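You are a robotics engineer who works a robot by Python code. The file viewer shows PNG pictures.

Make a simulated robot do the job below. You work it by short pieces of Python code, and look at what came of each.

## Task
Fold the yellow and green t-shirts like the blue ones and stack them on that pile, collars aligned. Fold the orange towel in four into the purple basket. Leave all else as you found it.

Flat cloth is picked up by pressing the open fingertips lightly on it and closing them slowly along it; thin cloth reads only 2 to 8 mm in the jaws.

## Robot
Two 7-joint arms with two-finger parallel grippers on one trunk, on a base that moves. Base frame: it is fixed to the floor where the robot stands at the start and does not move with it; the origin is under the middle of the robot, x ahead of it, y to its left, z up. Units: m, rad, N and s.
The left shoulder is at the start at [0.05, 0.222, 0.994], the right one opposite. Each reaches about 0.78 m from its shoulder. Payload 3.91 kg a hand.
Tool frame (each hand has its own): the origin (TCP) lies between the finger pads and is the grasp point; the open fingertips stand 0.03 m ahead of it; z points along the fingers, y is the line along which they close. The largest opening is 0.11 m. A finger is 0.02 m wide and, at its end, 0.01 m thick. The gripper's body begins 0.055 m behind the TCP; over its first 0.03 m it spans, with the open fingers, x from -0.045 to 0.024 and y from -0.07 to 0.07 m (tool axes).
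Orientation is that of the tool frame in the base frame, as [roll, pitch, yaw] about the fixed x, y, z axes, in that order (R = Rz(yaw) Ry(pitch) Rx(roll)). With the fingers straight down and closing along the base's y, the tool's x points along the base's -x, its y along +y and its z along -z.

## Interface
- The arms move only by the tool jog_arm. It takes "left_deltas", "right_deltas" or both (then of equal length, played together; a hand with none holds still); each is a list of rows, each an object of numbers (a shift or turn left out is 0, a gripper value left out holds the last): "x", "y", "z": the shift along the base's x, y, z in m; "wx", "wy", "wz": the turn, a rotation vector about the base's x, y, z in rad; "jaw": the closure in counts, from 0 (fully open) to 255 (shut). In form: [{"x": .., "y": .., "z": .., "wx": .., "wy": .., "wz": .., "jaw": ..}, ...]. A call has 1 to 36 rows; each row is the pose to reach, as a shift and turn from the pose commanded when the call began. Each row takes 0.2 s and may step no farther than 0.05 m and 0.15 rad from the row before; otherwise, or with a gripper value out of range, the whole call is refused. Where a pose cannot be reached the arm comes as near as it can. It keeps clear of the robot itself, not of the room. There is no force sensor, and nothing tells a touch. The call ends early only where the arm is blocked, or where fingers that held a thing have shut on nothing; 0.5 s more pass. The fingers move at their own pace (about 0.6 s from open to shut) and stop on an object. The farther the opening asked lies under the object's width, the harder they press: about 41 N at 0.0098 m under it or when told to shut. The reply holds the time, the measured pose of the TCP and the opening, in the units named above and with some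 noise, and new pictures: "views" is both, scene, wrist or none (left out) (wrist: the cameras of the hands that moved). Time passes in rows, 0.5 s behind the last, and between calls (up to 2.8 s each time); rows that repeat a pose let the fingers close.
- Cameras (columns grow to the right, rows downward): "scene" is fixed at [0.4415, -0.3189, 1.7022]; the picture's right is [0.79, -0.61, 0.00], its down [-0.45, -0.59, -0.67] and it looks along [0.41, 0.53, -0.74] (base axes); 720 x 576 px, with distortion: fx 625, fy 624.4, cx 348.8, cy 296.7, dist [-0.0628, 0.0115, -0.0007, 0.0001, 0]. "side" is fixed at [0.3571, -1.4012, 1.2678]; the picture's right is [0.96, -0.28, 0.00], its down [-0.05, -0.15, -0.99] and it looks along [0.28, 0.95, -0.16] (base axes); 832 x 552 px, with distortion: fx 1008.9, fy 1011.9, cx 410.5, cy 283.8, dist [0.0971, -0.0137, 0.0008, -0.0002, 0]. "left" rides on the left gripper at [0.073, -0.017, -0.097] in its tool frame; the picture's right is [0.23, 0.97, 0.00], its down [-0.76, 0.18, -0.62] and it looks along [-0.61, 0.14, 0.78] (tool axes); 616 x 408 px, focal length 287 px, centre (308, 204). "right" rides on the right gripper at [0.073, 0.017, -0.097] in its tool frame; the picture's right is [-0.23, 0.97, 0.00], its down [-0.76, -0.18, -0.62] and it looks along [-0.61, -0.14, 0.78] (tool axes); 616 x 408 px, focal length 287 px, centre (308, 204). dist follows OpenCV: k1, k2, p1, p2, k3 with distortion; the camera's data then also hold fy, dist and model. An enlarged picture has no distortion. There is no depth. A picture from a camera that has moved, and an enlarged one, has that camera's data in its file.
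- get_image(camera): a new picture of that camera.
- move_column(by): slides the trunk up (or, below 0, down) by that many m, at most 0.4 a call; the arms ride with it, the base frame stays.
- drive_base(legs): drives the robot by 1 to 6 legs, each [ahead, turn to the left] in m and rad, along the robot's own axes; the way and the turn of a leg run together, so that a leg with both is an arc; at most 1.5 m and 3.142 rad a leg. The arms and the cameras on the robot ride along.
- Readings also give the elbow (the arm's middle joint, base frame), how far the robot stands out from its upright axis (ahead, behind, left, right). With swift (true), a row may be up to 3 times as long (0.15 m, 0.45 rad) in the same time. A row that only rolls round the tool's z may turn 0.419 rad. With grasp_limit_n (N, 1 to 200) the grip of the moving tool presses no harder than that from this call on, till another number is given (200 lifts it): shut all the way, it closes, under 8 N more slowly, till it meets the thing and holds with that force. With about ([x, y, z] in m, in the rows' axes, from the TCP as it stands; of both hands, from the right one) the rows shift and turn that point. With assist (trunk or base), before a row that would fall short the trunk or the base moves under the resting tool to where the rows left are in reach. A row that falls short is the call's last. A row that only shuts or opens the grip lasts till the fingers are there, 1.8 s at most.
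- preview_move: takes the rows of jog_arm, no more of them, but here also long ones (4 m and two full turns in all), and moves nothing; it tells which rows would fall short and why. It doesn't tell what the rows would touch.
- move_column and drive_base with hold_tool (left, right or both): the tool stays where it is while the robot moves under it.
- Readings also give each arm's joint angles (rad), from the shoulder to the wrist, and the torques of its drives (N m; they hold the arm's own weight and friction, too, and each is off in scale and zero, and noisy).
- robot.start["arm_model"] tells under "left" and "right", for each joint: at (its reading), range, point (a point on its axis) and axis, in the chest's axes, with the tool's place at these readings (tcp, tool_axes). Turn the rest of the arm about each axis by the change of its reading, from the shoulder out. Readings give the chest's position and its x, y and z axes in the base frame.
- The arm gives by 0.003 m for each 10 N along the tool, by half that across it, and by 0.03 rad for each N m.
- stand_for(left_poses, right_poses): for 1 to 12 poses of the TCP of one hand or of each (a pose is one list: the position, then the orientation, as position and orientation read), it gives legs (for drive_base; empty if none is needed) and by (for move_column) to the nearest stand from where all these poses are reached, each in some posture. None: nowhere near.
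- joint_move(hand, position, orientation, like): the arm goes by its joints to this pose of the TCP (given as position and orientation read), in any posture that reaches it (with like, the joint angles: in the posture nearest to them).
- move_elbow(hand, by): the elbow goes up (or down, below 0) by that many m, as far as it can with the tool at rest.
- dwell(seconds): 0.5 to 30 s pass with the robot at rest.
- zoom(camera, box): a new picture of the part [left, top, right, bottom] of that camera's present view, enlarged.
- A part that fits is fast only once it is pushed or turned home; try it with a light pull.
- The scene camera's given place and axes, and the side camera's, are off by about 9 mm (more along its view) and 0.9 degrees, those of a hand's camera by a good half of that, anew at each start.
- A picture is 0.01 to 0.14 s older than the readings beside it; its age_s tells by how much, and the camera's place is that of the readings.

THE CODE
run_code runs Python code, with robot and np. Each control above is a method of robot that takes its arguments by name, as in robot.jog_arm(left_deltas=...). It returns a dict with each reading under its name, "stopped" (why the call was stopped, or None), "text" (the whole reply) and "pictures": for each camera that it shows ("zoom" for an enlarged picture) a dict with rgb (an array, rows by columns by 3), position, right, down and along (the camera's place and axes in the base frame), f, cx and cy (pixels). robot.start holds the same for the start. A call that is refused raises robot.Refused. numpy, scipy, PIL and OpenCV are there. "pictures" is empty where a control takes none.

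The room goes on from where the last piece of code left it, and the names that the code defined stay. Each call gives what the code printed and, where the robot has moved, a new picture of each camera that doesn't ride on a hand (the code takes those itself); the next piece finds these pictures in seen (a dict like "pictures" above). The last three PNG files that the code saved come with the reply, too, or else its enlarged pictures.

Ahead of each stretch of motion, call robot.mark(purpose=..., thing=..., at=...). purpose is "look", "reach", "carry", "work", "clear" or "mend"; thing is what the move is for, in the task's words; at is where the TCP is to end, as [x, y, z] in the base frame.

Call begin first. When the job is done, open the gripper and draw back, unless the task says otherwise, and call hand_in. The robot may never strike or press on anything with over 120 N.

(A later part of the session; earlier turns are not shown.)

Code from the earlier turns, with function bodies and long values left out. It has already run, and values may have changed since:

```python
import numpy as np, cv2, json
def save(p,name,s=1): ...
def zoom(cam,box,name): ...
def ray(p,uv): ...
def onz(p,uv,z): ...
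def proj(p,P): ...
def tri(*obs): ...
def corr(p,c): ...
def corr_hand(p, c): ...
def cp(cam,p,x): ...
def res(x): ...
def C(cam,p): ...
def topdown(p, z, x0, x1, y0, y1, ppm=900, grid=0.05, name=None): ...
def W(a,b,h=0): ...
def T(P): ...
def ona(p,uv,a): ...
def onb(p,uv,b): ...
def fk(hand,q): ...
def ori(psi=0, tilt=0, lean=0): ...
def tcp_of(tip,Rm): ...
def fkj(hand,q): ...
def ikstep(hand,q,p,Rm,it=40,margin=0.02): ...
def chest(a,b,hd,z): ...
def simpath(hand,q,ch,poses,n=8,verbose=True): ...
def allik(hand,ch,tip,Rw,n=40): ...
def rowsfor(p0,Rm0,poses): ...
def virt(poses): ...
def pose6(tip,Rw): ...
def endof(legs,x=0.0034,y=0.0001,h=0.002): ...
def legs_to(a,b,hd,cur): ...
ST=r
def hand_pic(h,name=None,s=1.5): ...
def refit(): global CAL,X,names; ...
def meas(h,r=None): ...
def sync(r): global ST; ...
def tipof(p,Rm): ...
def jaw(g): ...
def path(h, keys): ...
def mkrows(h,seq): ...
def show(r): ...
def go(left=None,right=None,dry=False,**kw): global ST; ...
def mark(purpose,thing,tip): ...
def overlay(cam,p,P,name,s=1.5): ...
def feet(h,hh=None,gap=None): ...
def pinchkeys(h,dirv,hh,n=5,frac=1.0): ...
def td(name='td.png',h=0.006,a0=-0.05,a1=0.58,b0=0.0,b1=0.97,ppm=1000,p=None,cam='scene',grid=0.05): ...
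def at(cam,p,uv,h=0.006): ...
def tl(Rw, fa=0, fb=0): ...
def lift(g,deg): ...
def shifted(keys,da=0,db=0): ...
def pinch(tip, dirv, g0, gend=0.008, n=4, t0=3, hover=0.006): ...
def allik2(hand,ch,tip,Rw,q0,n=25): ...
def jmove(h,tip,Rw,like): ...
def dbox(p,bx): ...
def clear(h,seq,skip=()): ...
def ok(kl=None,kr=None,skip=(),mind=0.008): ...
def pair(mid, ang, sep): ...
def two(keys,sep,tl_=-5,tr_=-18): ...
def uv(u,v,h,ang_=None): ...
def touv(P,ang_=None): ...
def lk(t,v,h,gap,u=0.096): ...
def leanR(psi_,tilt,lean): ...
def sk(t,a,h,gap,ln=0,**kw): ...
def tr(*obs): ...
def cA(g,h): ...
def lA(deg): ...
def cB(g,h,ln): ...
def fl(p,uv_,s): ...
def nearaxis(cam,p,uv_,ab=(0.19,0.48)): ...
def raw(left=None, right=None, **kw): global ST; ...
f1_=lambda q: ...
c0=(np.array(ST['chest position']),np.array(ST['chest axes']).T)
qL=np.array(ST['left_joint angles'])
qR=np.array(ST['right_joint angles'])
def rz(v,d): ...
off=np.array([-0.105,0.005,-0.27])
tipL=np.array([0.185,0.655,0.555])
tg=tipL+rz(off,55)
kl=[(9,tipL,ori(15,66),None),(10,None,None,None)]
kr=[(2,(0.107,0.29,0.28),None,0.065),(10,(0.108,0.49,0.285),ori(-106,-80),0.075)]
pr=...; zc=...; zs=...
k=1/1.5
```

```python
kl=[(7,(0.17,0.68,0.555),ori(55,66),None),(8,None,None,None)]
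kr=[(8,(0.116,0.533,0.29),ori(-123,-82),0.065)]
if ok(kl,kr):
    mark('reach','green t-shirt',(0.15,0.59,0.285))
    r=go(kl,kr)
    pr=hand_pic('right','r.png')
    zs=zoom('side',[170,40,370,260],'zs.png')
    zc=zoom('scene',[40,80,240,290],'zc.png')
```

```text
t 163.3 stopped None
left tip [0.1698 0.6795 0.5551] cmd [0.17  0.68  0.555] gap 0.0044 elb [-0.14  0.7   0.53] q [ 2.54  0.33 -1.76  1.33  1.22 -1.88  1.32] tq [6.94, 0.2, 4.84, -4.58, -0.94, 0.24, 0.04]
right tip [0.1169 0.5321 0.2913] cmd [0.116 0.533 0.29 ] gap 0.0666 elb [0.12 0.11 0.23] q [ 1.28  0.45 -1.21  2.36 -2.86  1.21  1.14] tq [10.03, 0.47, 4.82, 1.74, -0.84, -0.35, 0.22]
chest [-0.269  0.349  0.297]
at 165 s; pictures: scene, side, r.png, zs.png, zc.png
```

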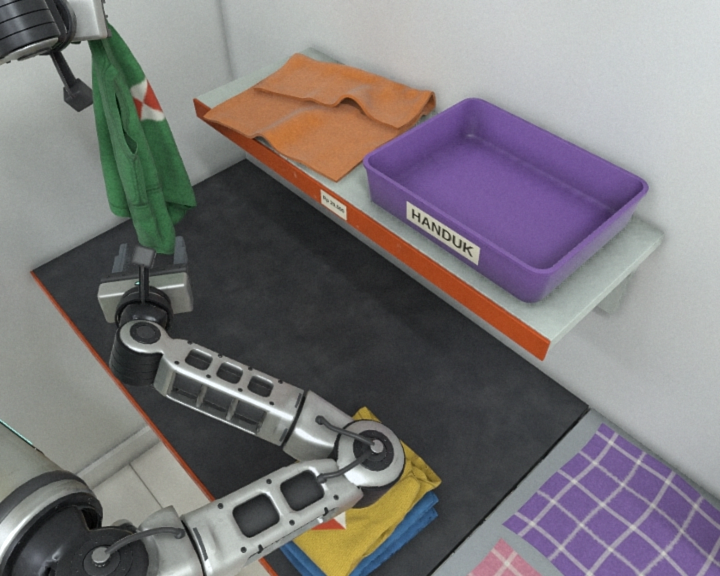

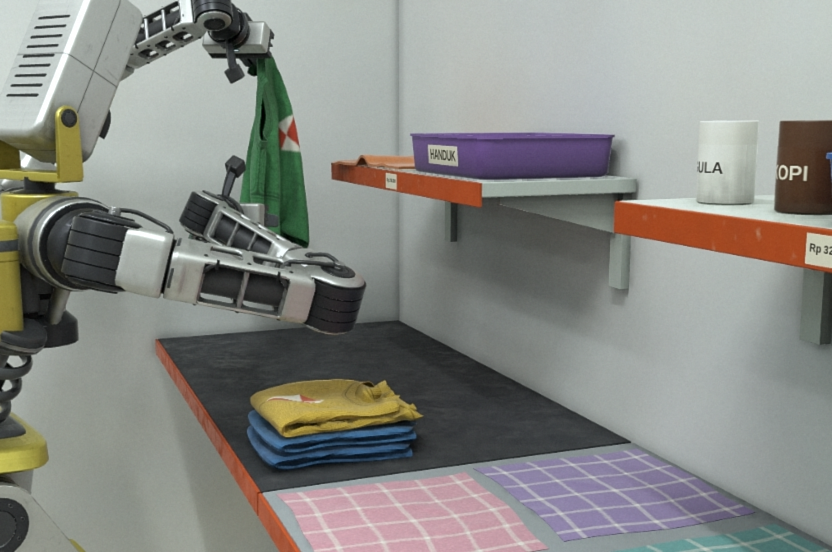

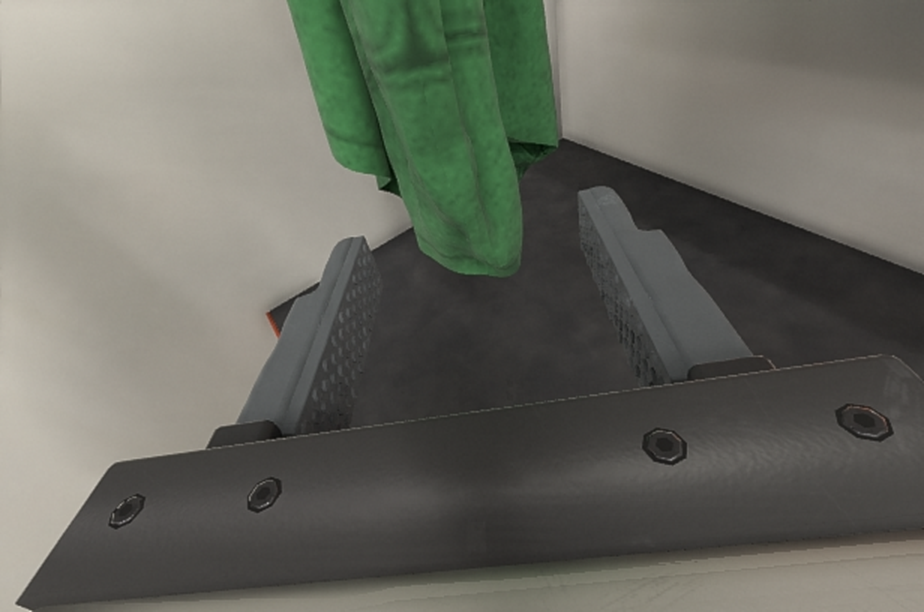

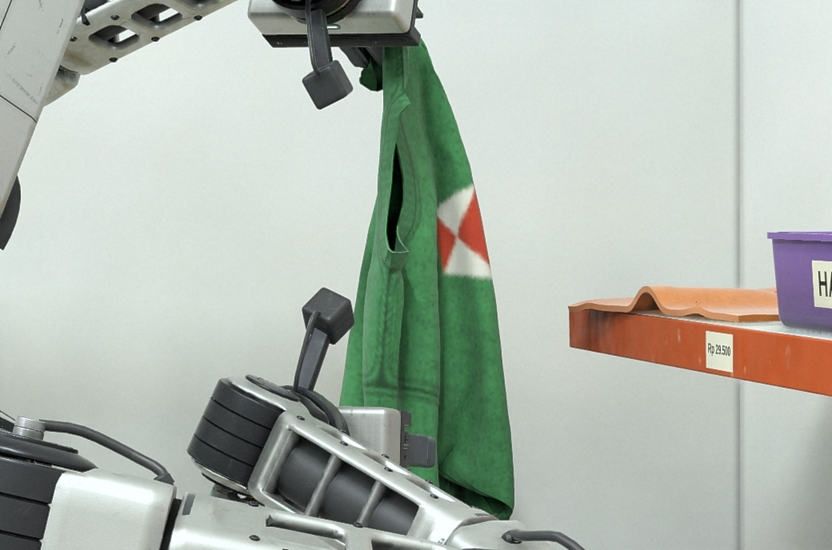

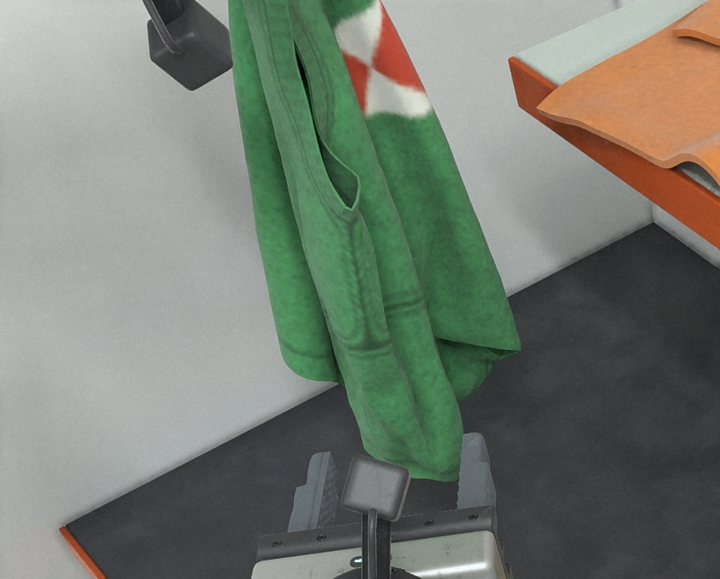

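```python
print('sh',tr(('scene',zc,(366,350)),('right',pr,(412*k,76*k))), tr(('scene',zc,(366,350)),('side',zs,(385,396))))
print('seamL',tr(('scene',zc,(338,342)),('right',pr,(378*k,80*k))))
print('seamR',tr(('scene',zc,(424,298)),('right',pr,(484*k,35*k))))
print('cuff',tr(('scene',zc,(452,479)),('right',pr,(511*k,275*k))))
cand=[(0.140,0.575,0.29),(0.135,0.58,0.29),(0.145,0.57,0.29)]
im=cv2.resize(pr['rgb'],None,fx=1.5,fy=1.5,interpolation=cv2.INTER_CUBIC)
d=rz([1,0,0],57); n=rz([0,1,0],57)
tip=np.array([0.116,0.533,0.29])
P=[W(*(tip+d*s+n*y+[0,0,-0.14*s])) for s in(0.03,0.05,0.07) for y in(-0.033,0,0.033)]
overlay('right',pr,P,'r.png'); overlay('scene',zc,P,'zc.png',1.3)
```

```text
sh (array([0.133, 0.577, 0.327]), [0.0, 0.0]) (array([0.135, 0.58 , 0.325]), [0.0007, 0.0007])
seamL (array([0.127, 0.596, 0.324]), [0.0006, 0.0006])
seamR (array([0.182, 0.602, 0.32 ]), [0.0, 0.0])
cuff (array([0.154, 0.571, 0.22 ]), [0.0013, 0.0013])
at 165 s; pictures: r.png, zc.png
```

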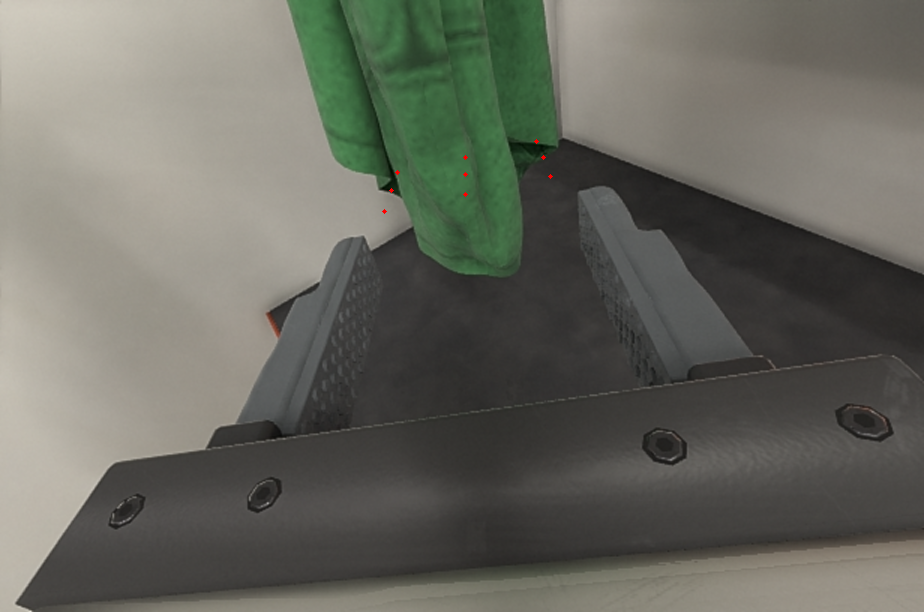

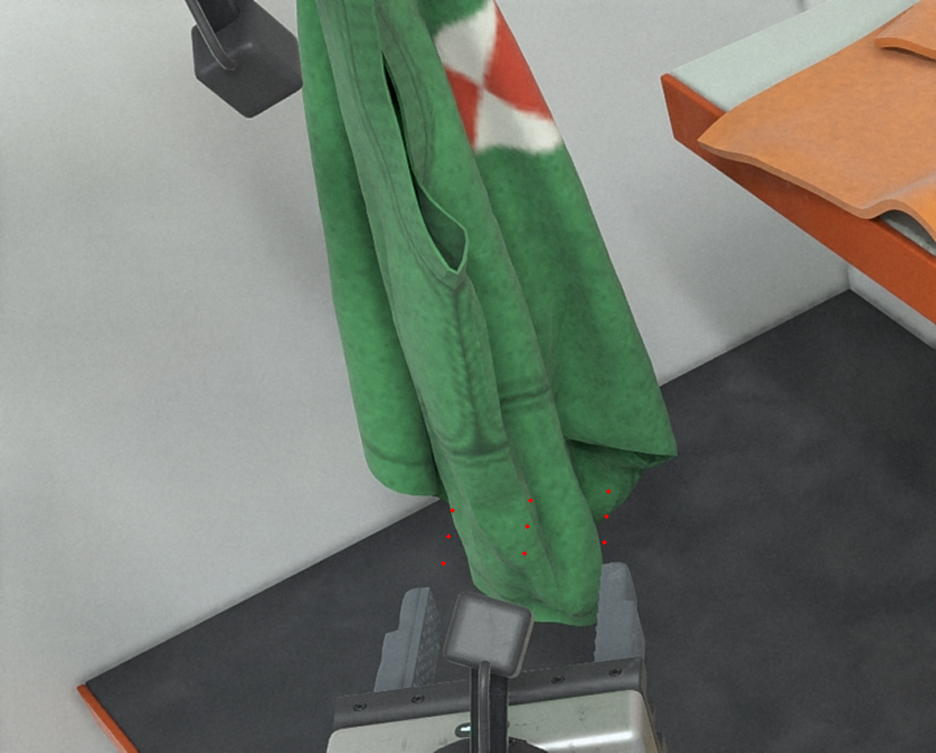

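```python
tg=np.array([0.151,0.599,0.281])
kr=[(2,(0.128,0.563,0.286),None,0.066),(4,tg,None,0.062),(5,tg,None,0.045),(6,tg,None,0.025),(7,tg,None,0.0),(8,None,None,0.0)]
if ok(None,kr):
    mark('reach','green t-shirt',tg)
    r=go(None,kr)
    pr=hand_pic('right','r.png')
    zc=zoom('scene',[40,80,240,290],'zc.png')
```

```text
right hand would fall short: row 1, 2, 3, 4, 5, 6, 7, 8 (row 1: joint 5 at its end (1 is at the shoulder); short by 0.006 m and 0.0 rad; another posture of the arm reaches the last pose; with assist the robot looks for a place from which the rows are in reach)
at 165 s; pictures: scene, side
```

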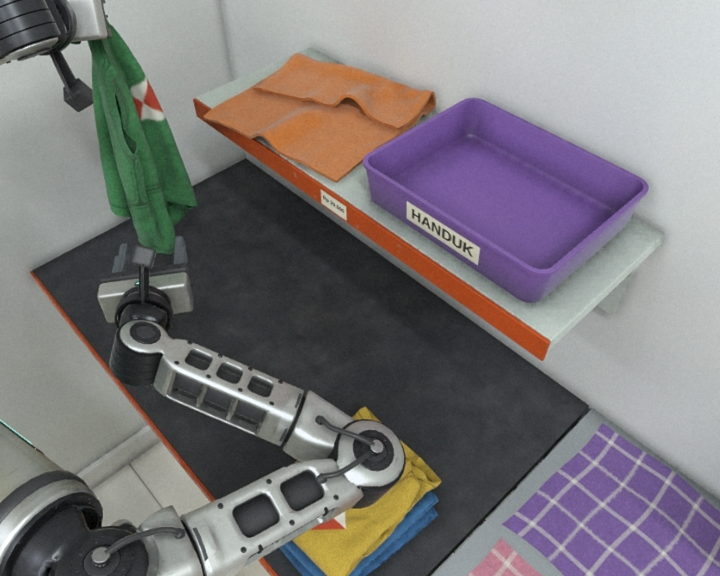

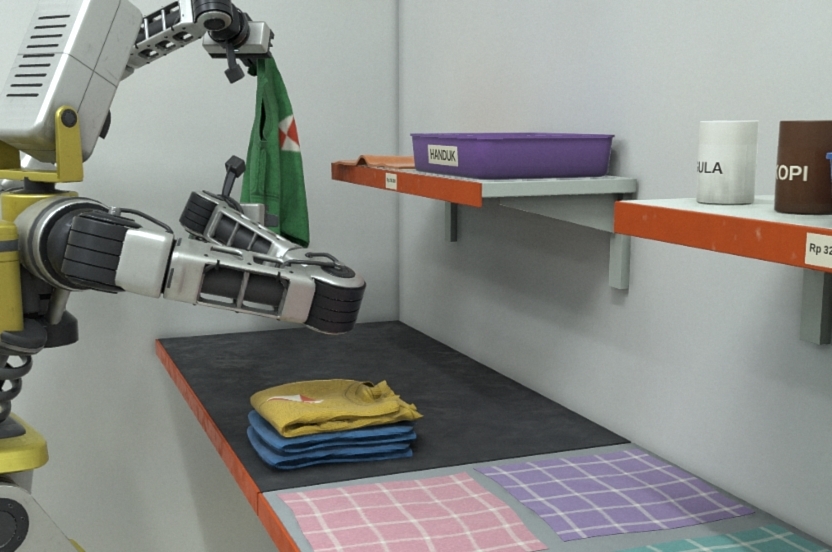

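```python
print(robot.start['arm_model']['right']['range'])
for ps_,ti in[(-122,-74),(-120,-70),(-118,-66)]:
    kr=[(2,(0.128,0.563,0.286),ori((ps_-123)/2,(ti-82)/2-0),0.066),(4,tg,ori(ps_,ti),0.062),(5,tg,None,0.045),(6,tg,None,0.025),(7,tg,None,0.0),(8,None,None,0.0)]
    g=ok(None,kr); print(ps_,ti,g)
    if g: break
if g:
    mark('reach','green t-shirt',tg)
    r=go(None,kr)
    pr=hand_pic('right','r.png')
    zc=zoom('scene',[40,80,240,290],'zc.png')
```

```text
[[-1.15192, 2.96706], [-0.40143, 2.56563], [-2.56563, 2.56563], [0.03491, 2.51327], [-2.86234, 2.86234], [-2.00713, 2.00713], [-3.00197, 3.00197]]
-122 -74 True
t 167.8 stopped None
left tip [0.1696 0.6797 0.5552] cmd [0.17  0.68  0.555] gap 0.0044 elb [-0.14  0.7   0.53] q [ 2.54  0.34 -1.76  1.33  1.22 -1.87  1.32] tq [6.56, -0.32, 4.79, -4.24, -0.94, 0.19, 0.07]
right tip [0.1518 0.5982 0.2822] cmd [0.151 0.599 0.281] gap 0.0024 elb [0.13 0.16 0.25] q [ 1.39  0.28 -1.24  2.04 -2.66  1.12  1.03] tq [12.18, 0.33, 5.86, 1.92, -0.66, -0.56, 0.21]
chest [-0.269  0.349  0.297]
at 168 s; pictures: scene, side, r.png, zc.png
```

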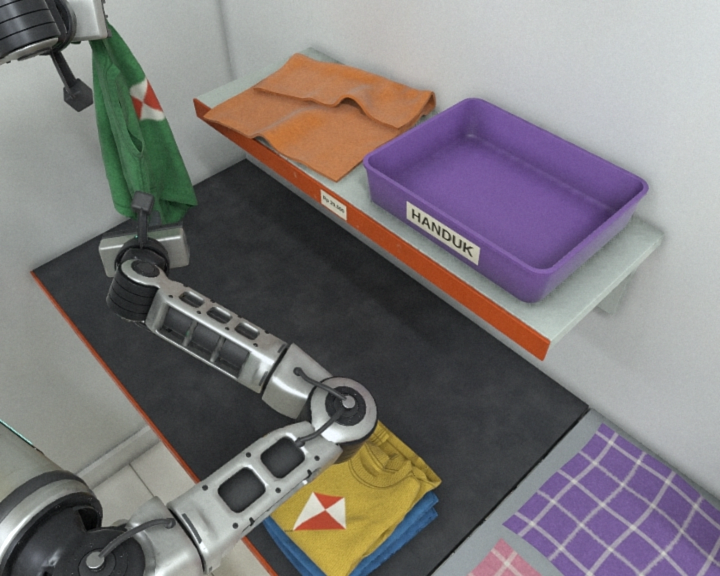

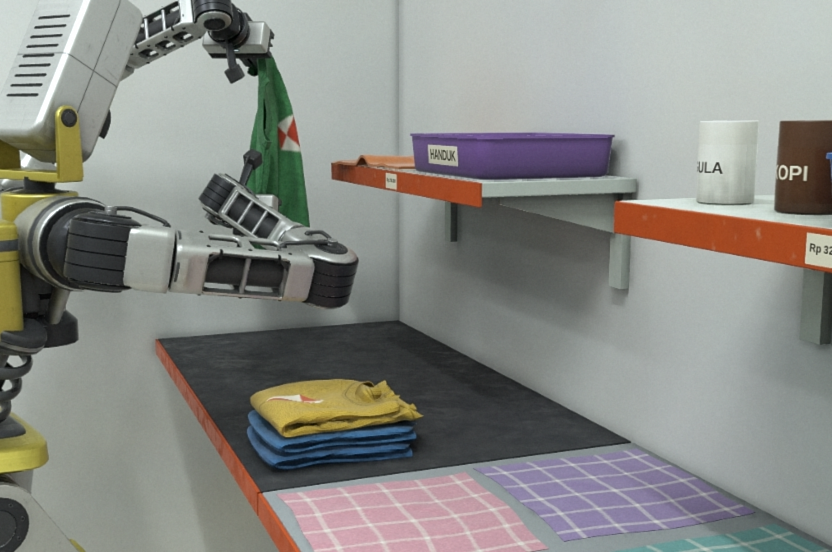

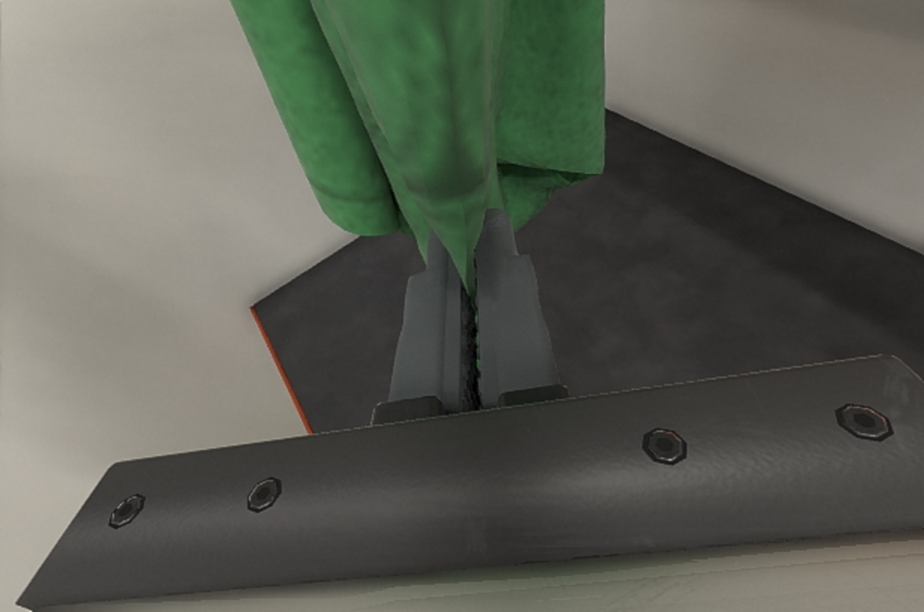

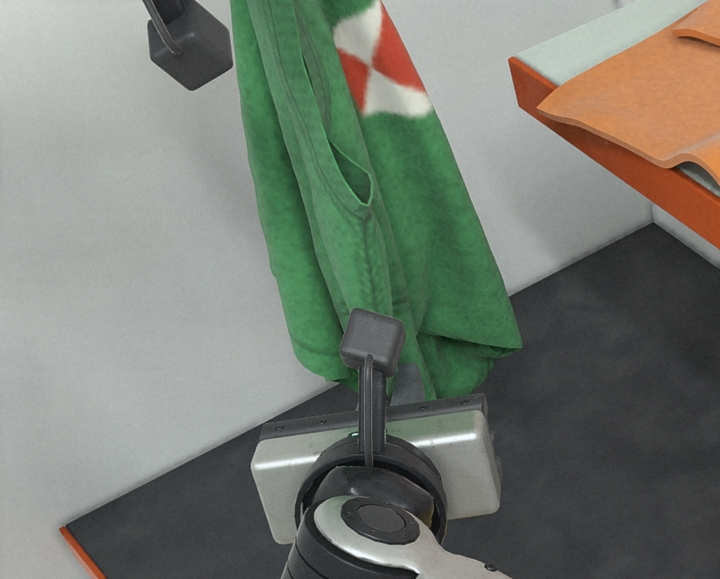

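```python
kl=[(1,(0.17,0.68,0.555),ori(52,65),None),(7,(0.155,0.67,0.54),ori(10,55),None),(13,(0.12,0.655,0.515),ori(-35,38),None),(20,(0.08,0.635,0.475),ori(-82,14),None),(22,(0.075,0.635,0.47),ori(-90,10),None)]
kr=[(1,(0.151,0.595,0.284),None,None),(7,(0.145,0.53,0.33),ori(-112,-62),None),(13,(0.12,0.43,0.395),ori(-102,-45),None),(20,(0.08,0.325,0.465),ori(-91,-24),None),(22,(0.075,0.315,0.47),ori(-90,-22),None)]
sl,sr=path('left',kl),path('right',kr)
print([round(float(np.linalg.norm(tipof(a[0],a[1])-tipof(b[0],b[1]))),3) for a,b in zip(sl,sr)])
if ok(kl,kr):
    mark('work','green t-shirt',(0.075,0.315,0.47))
    r=go(kl,kr)
    pr=hand_pic('right','r.png'); pl=hand_pic('left','l.png')
    zc=zoom('scene',[0,0,360,400],'zc.png')
```

```text
[0.285, 0.281, 0.276, 0.27, 0.263, 0.257, 0.253, 0.249, 0.247, 0.247, 0.248, 0.251, 0.255, 0.26, 0.267, 0.275, 0.284, 0.293, 0.302, 0.31, 0.316, 0.32]
t 172.8 stopped None
left tip [0.0747 0.6355 0.4699] cmd [0.075 0.635 0.47 ] gap 0.0044 elb [-0.17  0.71  0.54] q [ 2.65  0.41 -2.16  0.98  2.6  -2.02 -1.26] tq [6.15, -3.82, 4.63, -4.24, 0.13, 0.0, -0.08]
right tip [0.0753 0.3135 0.4712] cmd [0.075 0.315 0.47 ] gap 0.0024 elb [0.06 0.04 0.46] q [ 2.26  0.64 -1.13  1.5  -0.85  1.98  0.  ] tq [9.22, -1.27, 2.94, -1.48, 0.07, -0.4, 0.21]
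chest [-0.269  0.349  0.297]
at 174 s; pictures: scene, side, r.png, l.png, zc.png
```

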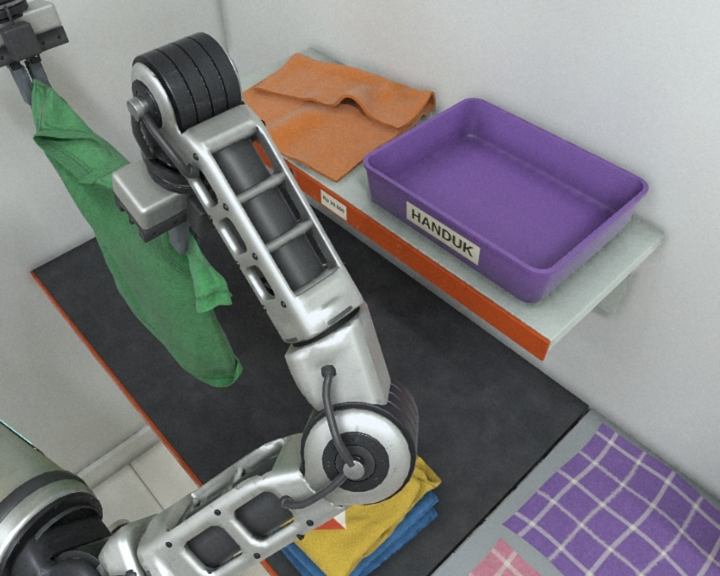

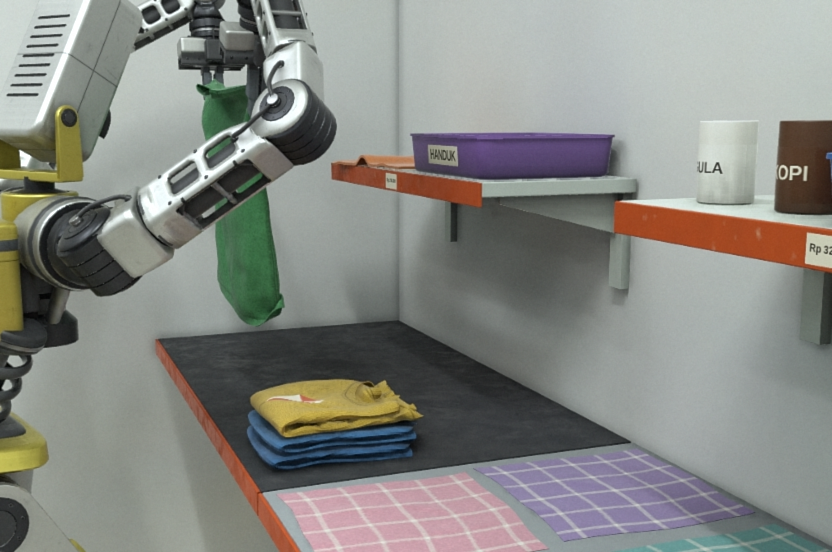

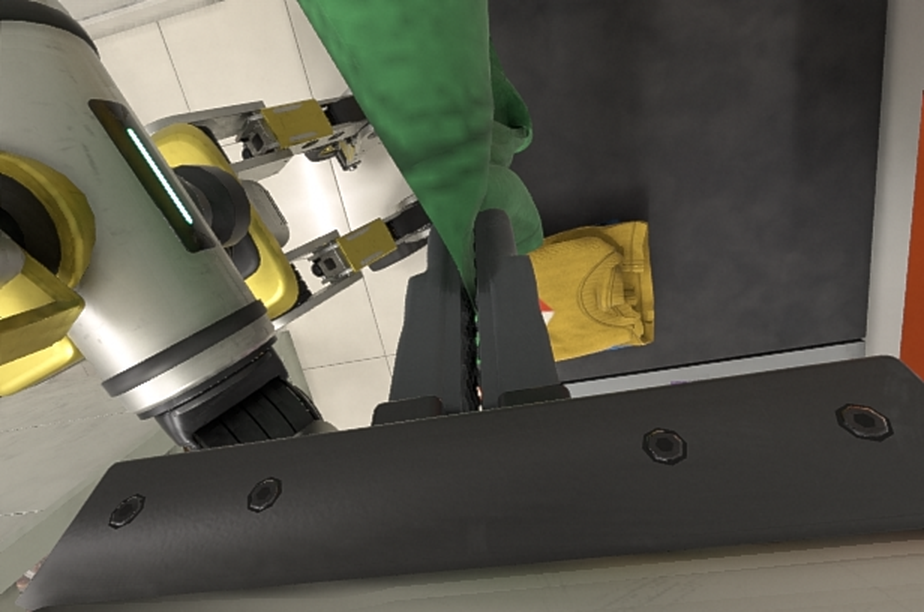

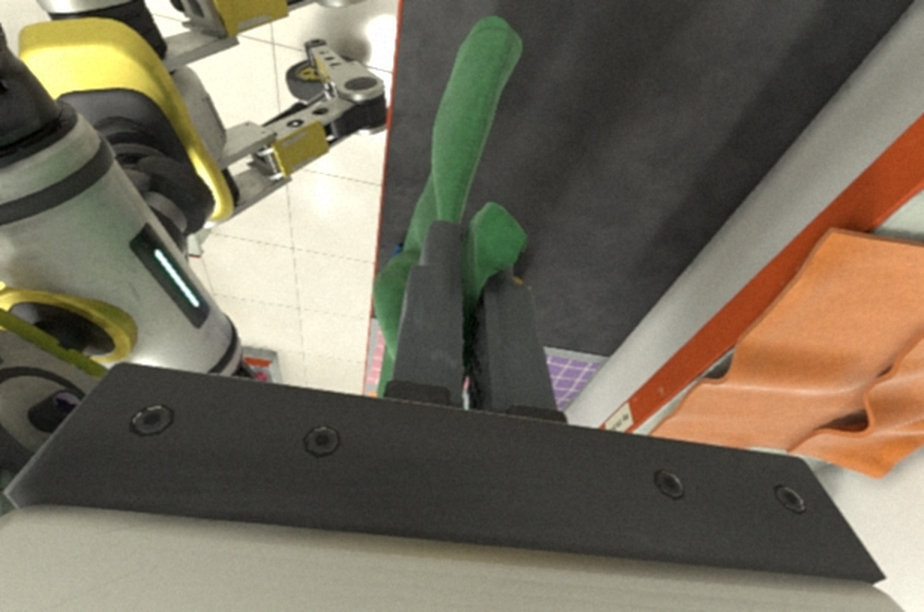

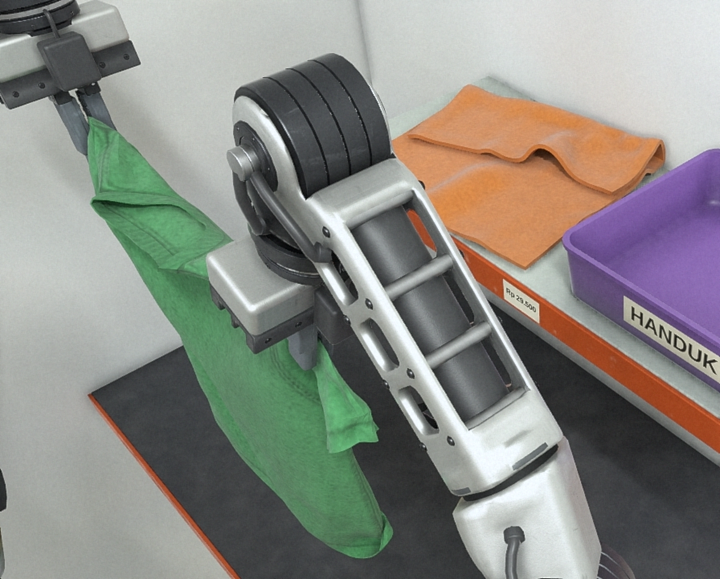

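```python
z1=zoom('scene',[0,50,150,200],'z1.png')
z2=zoom('side',[150,50,330,340],'z2.png')
z3=zoom('scene',[90,200,290,400],'z3.png')
print(T(np.array(z1['position'])))
```

```text
[-0.10642643 -0.1416667   0.9062    ]
at 174 s; pictures: z1.png, z2.png, z3.png
```

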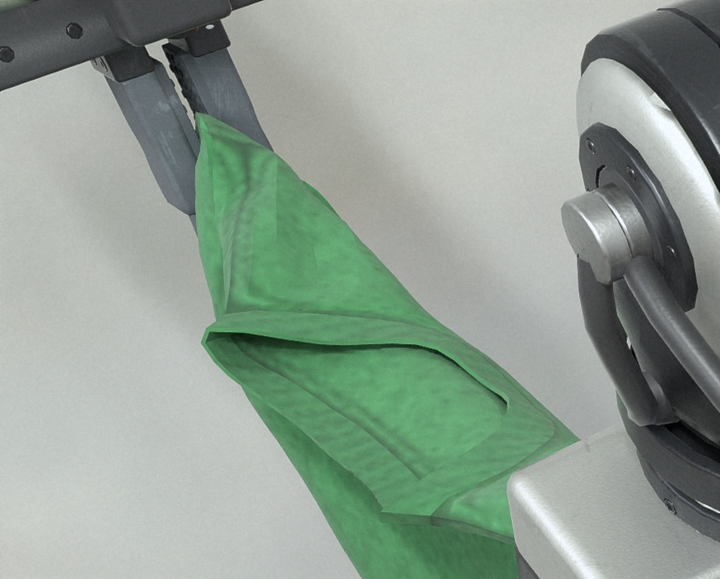

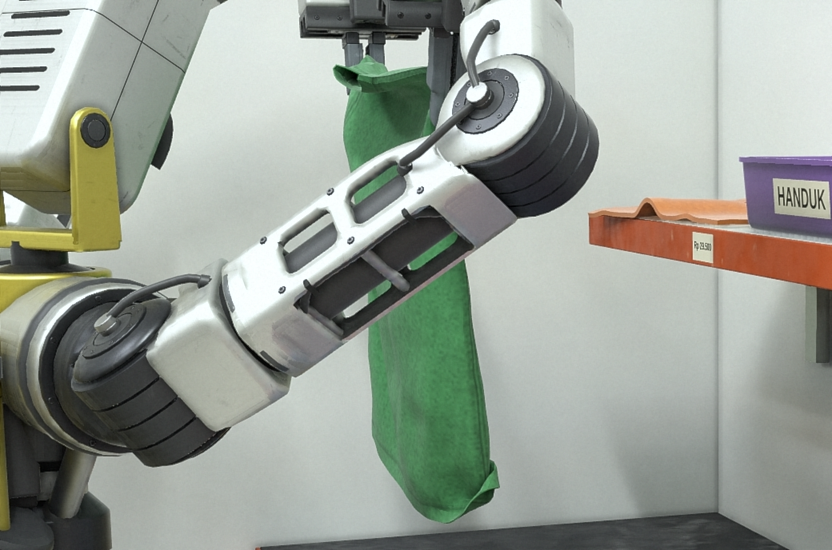

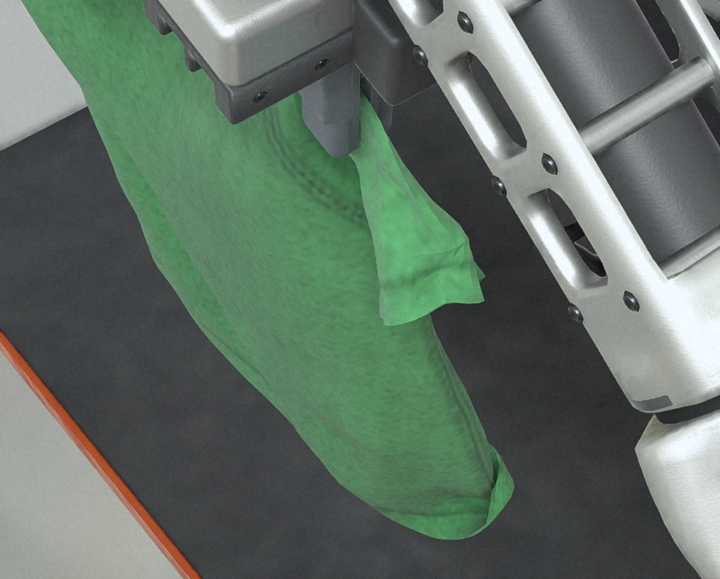

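```python
print('colL',tr(('scene',z1,(205,338)),('side',z2,(335,70))))
print('colR',tr(('scene',z1,(385,515)),('side',z2,(357,88))))
print('hemR',tr(('scene',z3,(513,488)),('side',z2,(498,486))))
print('hemLow',tr(('scene',z3,(450,538)),('side',z2,(445,522))))
qL=np.array(ST['left_joint angles']); qR=np.array(ST['right_joint angles'])
z0=ST['chest position'][2]
def ch_at(s,hd=15): return chest(-0.269+s*np.cos(np.radians(15)),0.349+s*np.sin(np.radians(15)),hd,z0)
c1=ch_at(-0.11); print(T(c1[0]))
bl,br=0.625,0.285
oL=simpath('left',qL,c1,[((-0.03,0.61,0.47),ori(-90,10)),((-0.035,bl,0.28),ori(-90,0)),((0.08,bl,0.2),tl(ori(-90,0),10)),((0.2,bl,0.12),tl(ori(-90,0),15))])
oR=simpath('right',qR,c1,[((-0.03,0.29,0.47),ori(-90,-22)),((-0.035,br,0.28),ori(-90,-15)),((0.08,br,0.2),tl(ori(-90,-10),10)),((0.2,br,0.12),tl(ori(-90,-5),15))])
c2=ch_at(0.14); print(T(c2[0]))
oL=simpath('left',oL[-1],c2,[((0.2,bl,0.12),tl(ori(-90,0),15)),((0.3,bl,0.05),tl(ori(-90,0),5)),((0.42,bl,0.01),tl(ori(-90,0),10)),((0.47,bl,0.01),tl(ori(-90,0),20))])
oR=simpath('right',oR[-1],c2,[((0.2,br,0.12),tl(ori(-90,-5),15)),((0.3,br,0.05),tl(ori(-90,0),5)),((0.42,br,0.01),tl(ori(-90,0),10)),((0.47,br,0.01),tl(ori(-90,0),20))])
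```

```text
colL (array([0.027, 0.53 , 0.517]), [0.0002, 0.0002])
colR (array([0.031, 0.439, 0.5  ]), [0.0014, 0.0014])
hemR (array([0.12 , 0.348, 0.171]), [0.0004, 0.0004])
hemLow (array([0.083, 0.366, 0.14 ]), [0.0043, 0.0043])
[-0.37525184  0.32052991  0.2973    ]
l [-0.03  0.61  0.47] err 0.000 q [ 2.7   0.37 -2.32  0.98  2.69 -1.99 -1.34] elb [-0.28  0.67  0.55] maxb 0.67 wr [-0.03  0.65  0.69]
l [-0.04  0.62  0.28] err 0.000 q [ 2.71  0.56 -2.47  1.73  2.44 -1.43 -1.18] elb [-0.31  0.72  0.53] maxb 0.72 wr [-0.03  0.62  0.5 ]
l [0.08 0.62 0.2 ] err 0.000 q [ 2.41  0.43 -2.47  1.53  2.31 -1.09 -1.19] elb [-0.22  0.71  0.49] maxb 0.72 wr [0.04 0.62 0.42]
l [0.2  0.62 0.12] err 0.000 q [ 2.    0.21 -2.42  0.99  2.31 -1.01 -1.35] elb [-0.13  0.67  0.41] maxb 0.70 wr [0.14 0.62 0.33]
r [-0.03  0.29  0.47] err 0.000 q [ 2.26  0.63 -1.13  1.5  -0.86  1.96 -0.  ] elb [-0.05  0.01  0.46] maxb 0.01 wr [-0.03  0.21  0.67]
r [-0.04  0.28  0.28] err 0.000 q [ 1.95  0.86 -1.25  2.11 -1.04  1.67  0.08] elb [-0.03 -0.04  0.38] maxb 0.00 wr [-0.04  0.23  0.49]
r [0.08 0.28 0.2 ] err 0.000 q [ 1.79  0.84 -1.43  1.97 -1.46  1.59 -0.17] elb [-0.01 -0.03  0.35] maxb -0.03 wr [0.04 0.25 0.41]
r [0.2  0.28 0.12] err 0.000 q [ 1.65  0.7  -1.57  1.59 -1.71  1.43 -0.42] elb [0.01 0.01 0.32] maxb 0.01 wr [0.14 0.27 0.33]
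[-0.13377038  0.38523467  0.2973    ]
l [0.2  0.62 0.12] err 0.000 q [ 2.54  0.51 -2.54  2.25  1.84 -0.73 -0.51] elb [-0.02  0.79  0.51] maxb 0.79 wr [0.14 0.62 0.33]
l [0.3  0.62 0.05] err 0.000 q [ 2.1   0.33 -2.42  1.66  2.06 -0.88 -0.87] elb [0.08 0.76 0.43] maxb 0.78 wr [0.28 0.62 0.27]
l [0.42 0.62 0.01] err 0.000 q [ 1.79  0.13 -2.34  1.03  2.11 -0.94 -1.13] elb [0.13 0.71 0.35] maxb 0.75 wr [0.38 0.62 0.23]
l [0.47 0.62 0.01] err 0.000 q [ 1.73  0.08 -2.34  0.91  2.05 -0.8  -1.13] elb [0.14 0.7  0.33] maxb 0.71 wr [0.39 0.62 0.22]
r [0.2  0.28 0.12] err 0.051 q [ 2.04  0.95 -1.88  2.38 -1.51  1.4   0.09] elb [0.2  0.   0.38] maxb 0.06 wr [0.2  0.29 0.34]
r [0.3  0.28 0.05] err 0.039 q [ 2.03  0.85 -2.22  2.1  -1.54  1.16 -0.15] elb [0.21 0.03 0.38] maxb 0.03 wr [0.28 0.29 0.27]
r [0.42 0.28 0.01] err 0.000 q [ 1.85  0.71 -2.22  1.64 -1.55  1.03 -0.41] elb [0.24 0.07 0.35] maxb 0.07 wr [0.38 0.29 0.23]
r [0.47 0.28 0.01] err 0.000 q [ 1.83  0.68 -2.24  1.57 -1.71  0.93 -0.34] elb [0.25 0.08 0.35] maxb 0.08 wr [0.39 0.29 0.22]
at 174 s; pictures: none, as the robot has not moved
```

```python
c0=(np.array(ST['chest position']),np.array(ST['chest axes']).T)
for h in('left','right'):
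    P=fkj(h,np.array(ST[h+'_joint angles']))[2]
    print(h,[T(c0[1]@np.array(x)+c0[0]).round(3) for x in P[:2]])
bl,br=0.63,0.29
def LL(f,t=0): return tl(ori(-90,t),f)
kl=[(4,(0.01,bl,0.42),LL(0,8),None),(7,(-0.035,bl,0.35),LL(0,4),None),(11,(-0.04,bl,0.24),LL(0),None),(14,(0.03,bl,0.215),LL(0),None),(17,(0.12,bl,0.175),LL(0),None),(20,(0.19,bl,0.10),LL(0),None),(24,(0.245,bl,0.045),LL(-5),None)]
kr=[(4,(0.01,0.30,0.42),LL(0,-22),None),(7,(-0.035,br,0.35),LL(0,-15),None),(11,(-0.04,br,0.24),LL(0,-3),None),(14,(0.03,br,0.215),LL(0,0),None),(17,(0.12,br,0.175),LL(0),None),(20,(0.19,br,0.10),LL(0),None),(24,(0.245,br,0.045),LL(-5),None)]
print(ok(kl,kr))
```

```text
left [array([-0.262,  0.514,  0.297]), array([-0.279,  0.577,  0.297])]
right [array([-0.18 ,  0.21 ,  0.297]), array([-0.163,  0.148,  0.297])]
left near {'brL': (0.023, 'wrist', 24)}
True
at 174 s; pictures: scene, side
```

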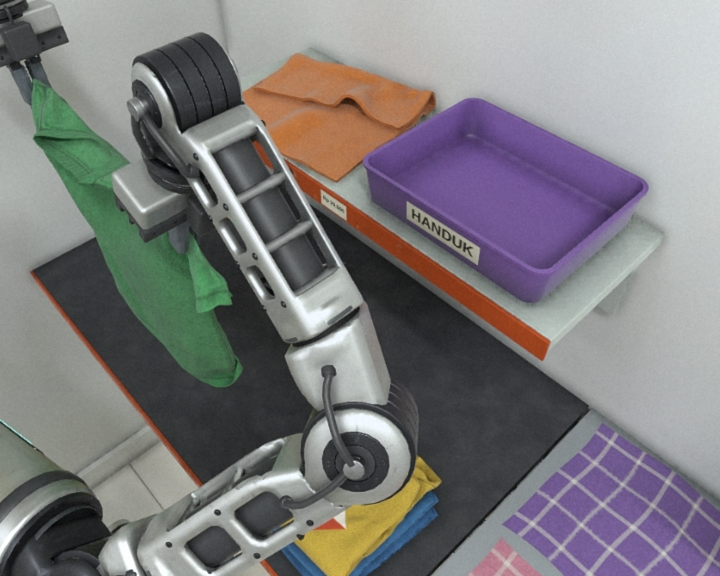

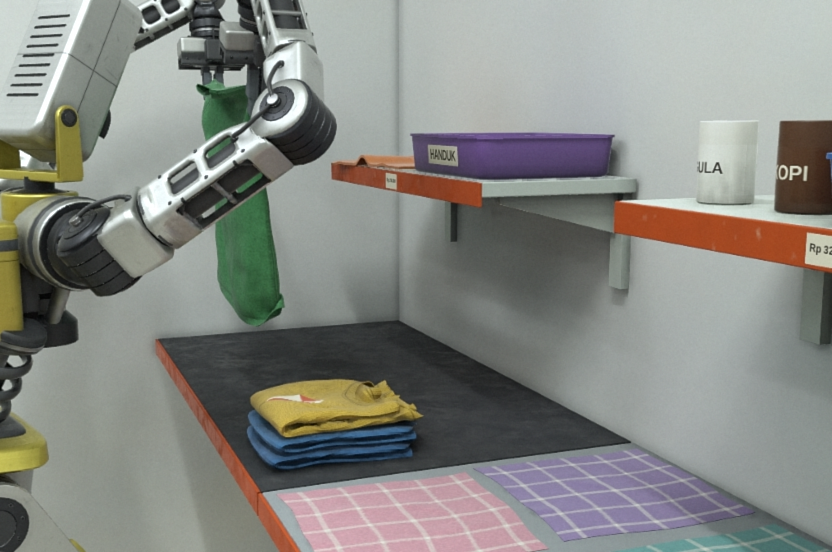

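```python
bl,br=0.645,0.305
kl=[(4,(0.0,0.64,0.425),LL(0,8),None),(7,(-0.045,bl,0.36),LL(0,4),None),(12,(-0.05,bl,0.235),LL(0),None)]
kr=[(4,(0.0,0.305,0.425),LL(0,-22),None),(7,(-0.045,br,0.36),LL(0,-15),None),(12,(-0.05,br,0.235),LL(0,-3),None)]
if ok(kl,kr):
    mark('carry','green t-shirt',(-0.05,br,0.235))
    r=go(kl,kr)
    z2=zoom('side',[60,150,300,480],'z2.png')
    pl=hand_pic('left','l.png'); pr=hand_pic('right','r.png')
```

```text
t 176.8 stopped None
left tip [-0.0505  0.6444  0.2349] cmd [-0.05   0.645  0.235] gap 0.0044 elb [-0.26  0.84  0.43] q [ 2.6   1.07 -2.08  2.26  2.19 -1.62 -0.75] tq [4.34, -7.41, 6.08, -4.09, 0.09, -0.05, -0.04]
right tip [-0.0498  0.3032  0.2357] cmd [-0.05   0.305  0.235] gap 0.0024 elb [0.08 0.03 0.44] q [ 2.15  0.68 -1.35  2.42 -0.84  1.55  0.49] tq [7.88, 0.36, 3.29, -1.58, 0.14, -0.17, 0.17]
chest [-0.269  0.349  0.297]
at 178 s; pictures: scene, side, z2.png, l.png, r.png
```

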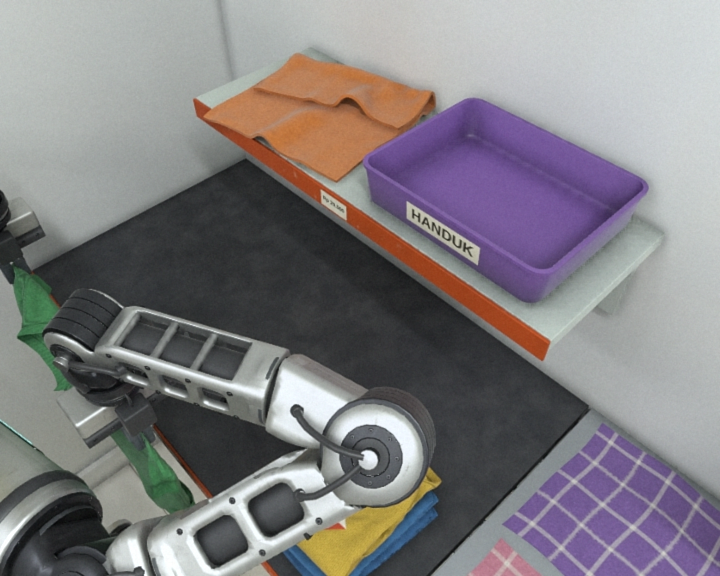

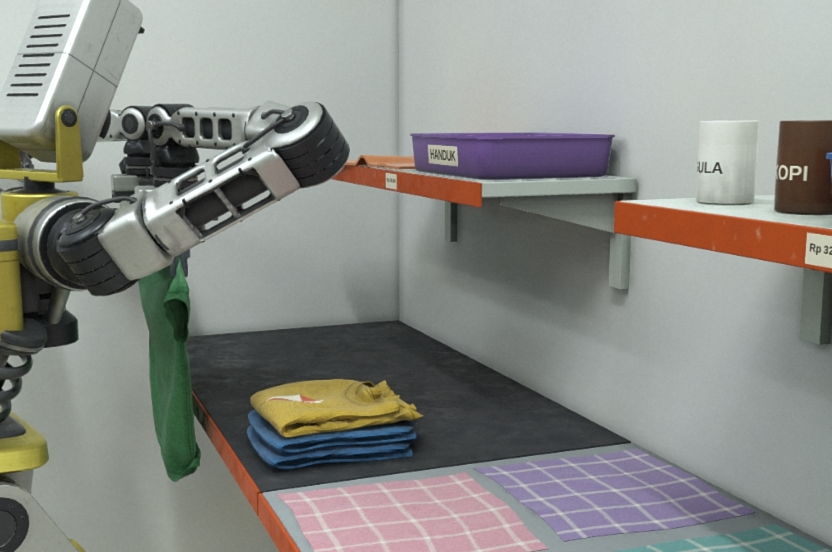

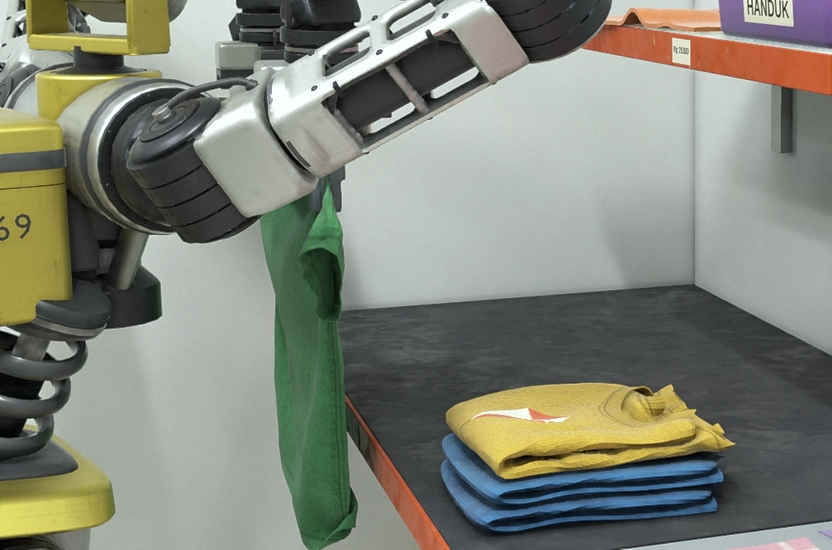

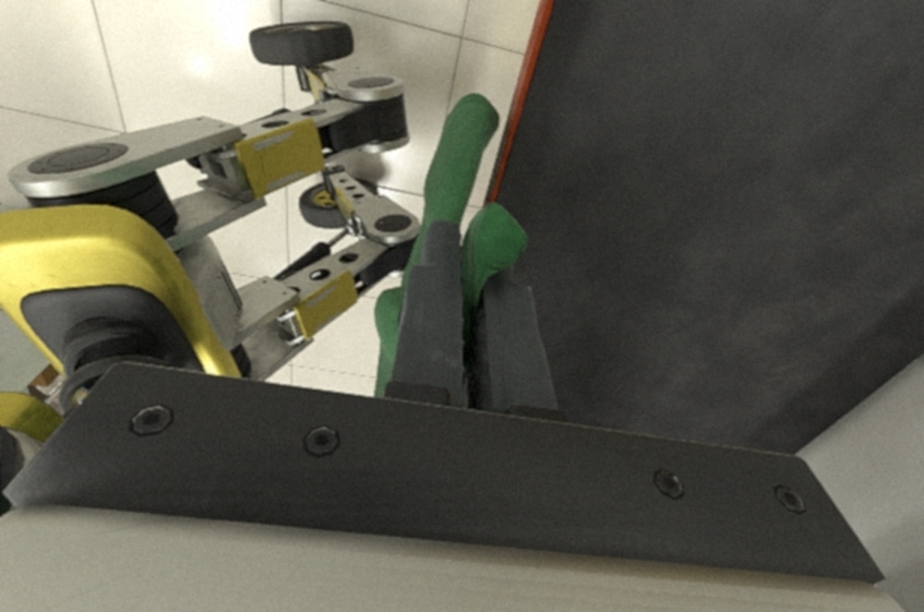

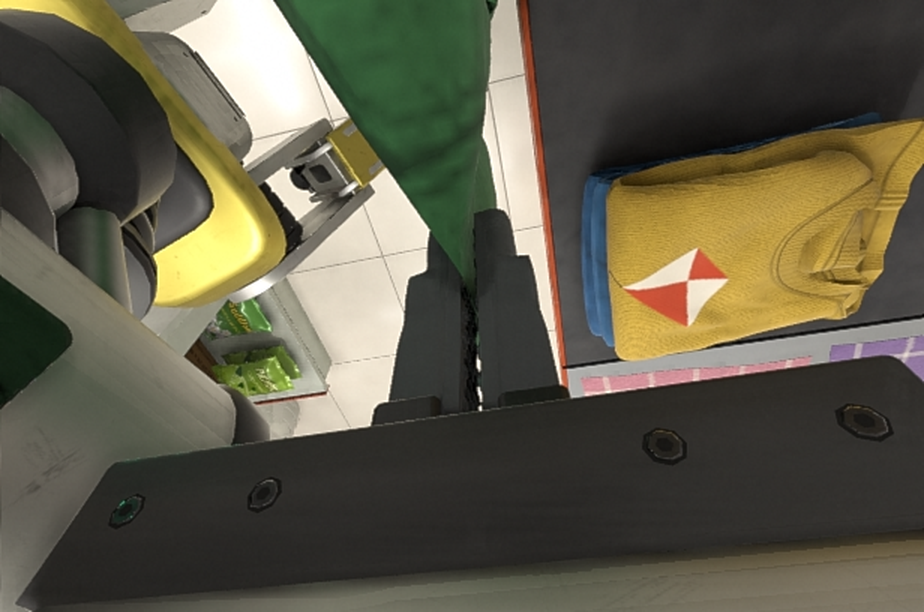

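```python
kl=[(3,(0.02,bl,0.215),LL(0),None),(6,(0.115,bl,0.18),LL(0),None),(9,(0.19,bl,0.12),LL(0),None),(13,(0.26,bl,0.045),LL(-2),None)]
kr=[(3,(0.02,br,0.215),LL(0),None),(6,(0.115,br,0.18),LL(0),None),(9,(0.19,br,0.12),LL(0),None),(13,(0.26,br,0.045),LL(-2),None)]
if ok(kl,kr):
    mark('work','green t-shirt',(0.26,br,0.045))
    r=go(kl,kr)
    z2=zoom('side',[130,250,430,500],'z2.png')
    pl=hand_pic('left','l.png'); pr=hand_pic('right','r.png')
```

```text
left near {'shelf': (0.035, 'wrist', 12), 'brL': (0.02, 'wrist', 13)}
right near {'shelf': (0.035, 'wrist', 12)}
t 180.6 stopped None
left tip [0.2593 0.6446 0.0447] cmd [0.26  0.645 0.045] gap 0.0044 elb [-0.01  0.7   0.33] q [ 1.71  0.22 -2.09  0.83  2.03 -1.35 -1.32] tq [11.01, -0.29, 4.91, -2.65, -0.1, 0.09, 0.0]
right tip [0.2603 0.304  0.0462] cmd [0.26  0.305 0.045] gap 0.0024 elb [0.12 0.06 0.3 ] q [ 1.61  0.64 -1.72  1.48 -1.49  1.46 -0.48] tq [13.81, 1.38, 5.44, 1.59, 0.03, -0.17, 0.21]
chest [-0.27   0.349  0.296]
at 181 s; pictures: scene, side, z2.png, l.png, r.png
```

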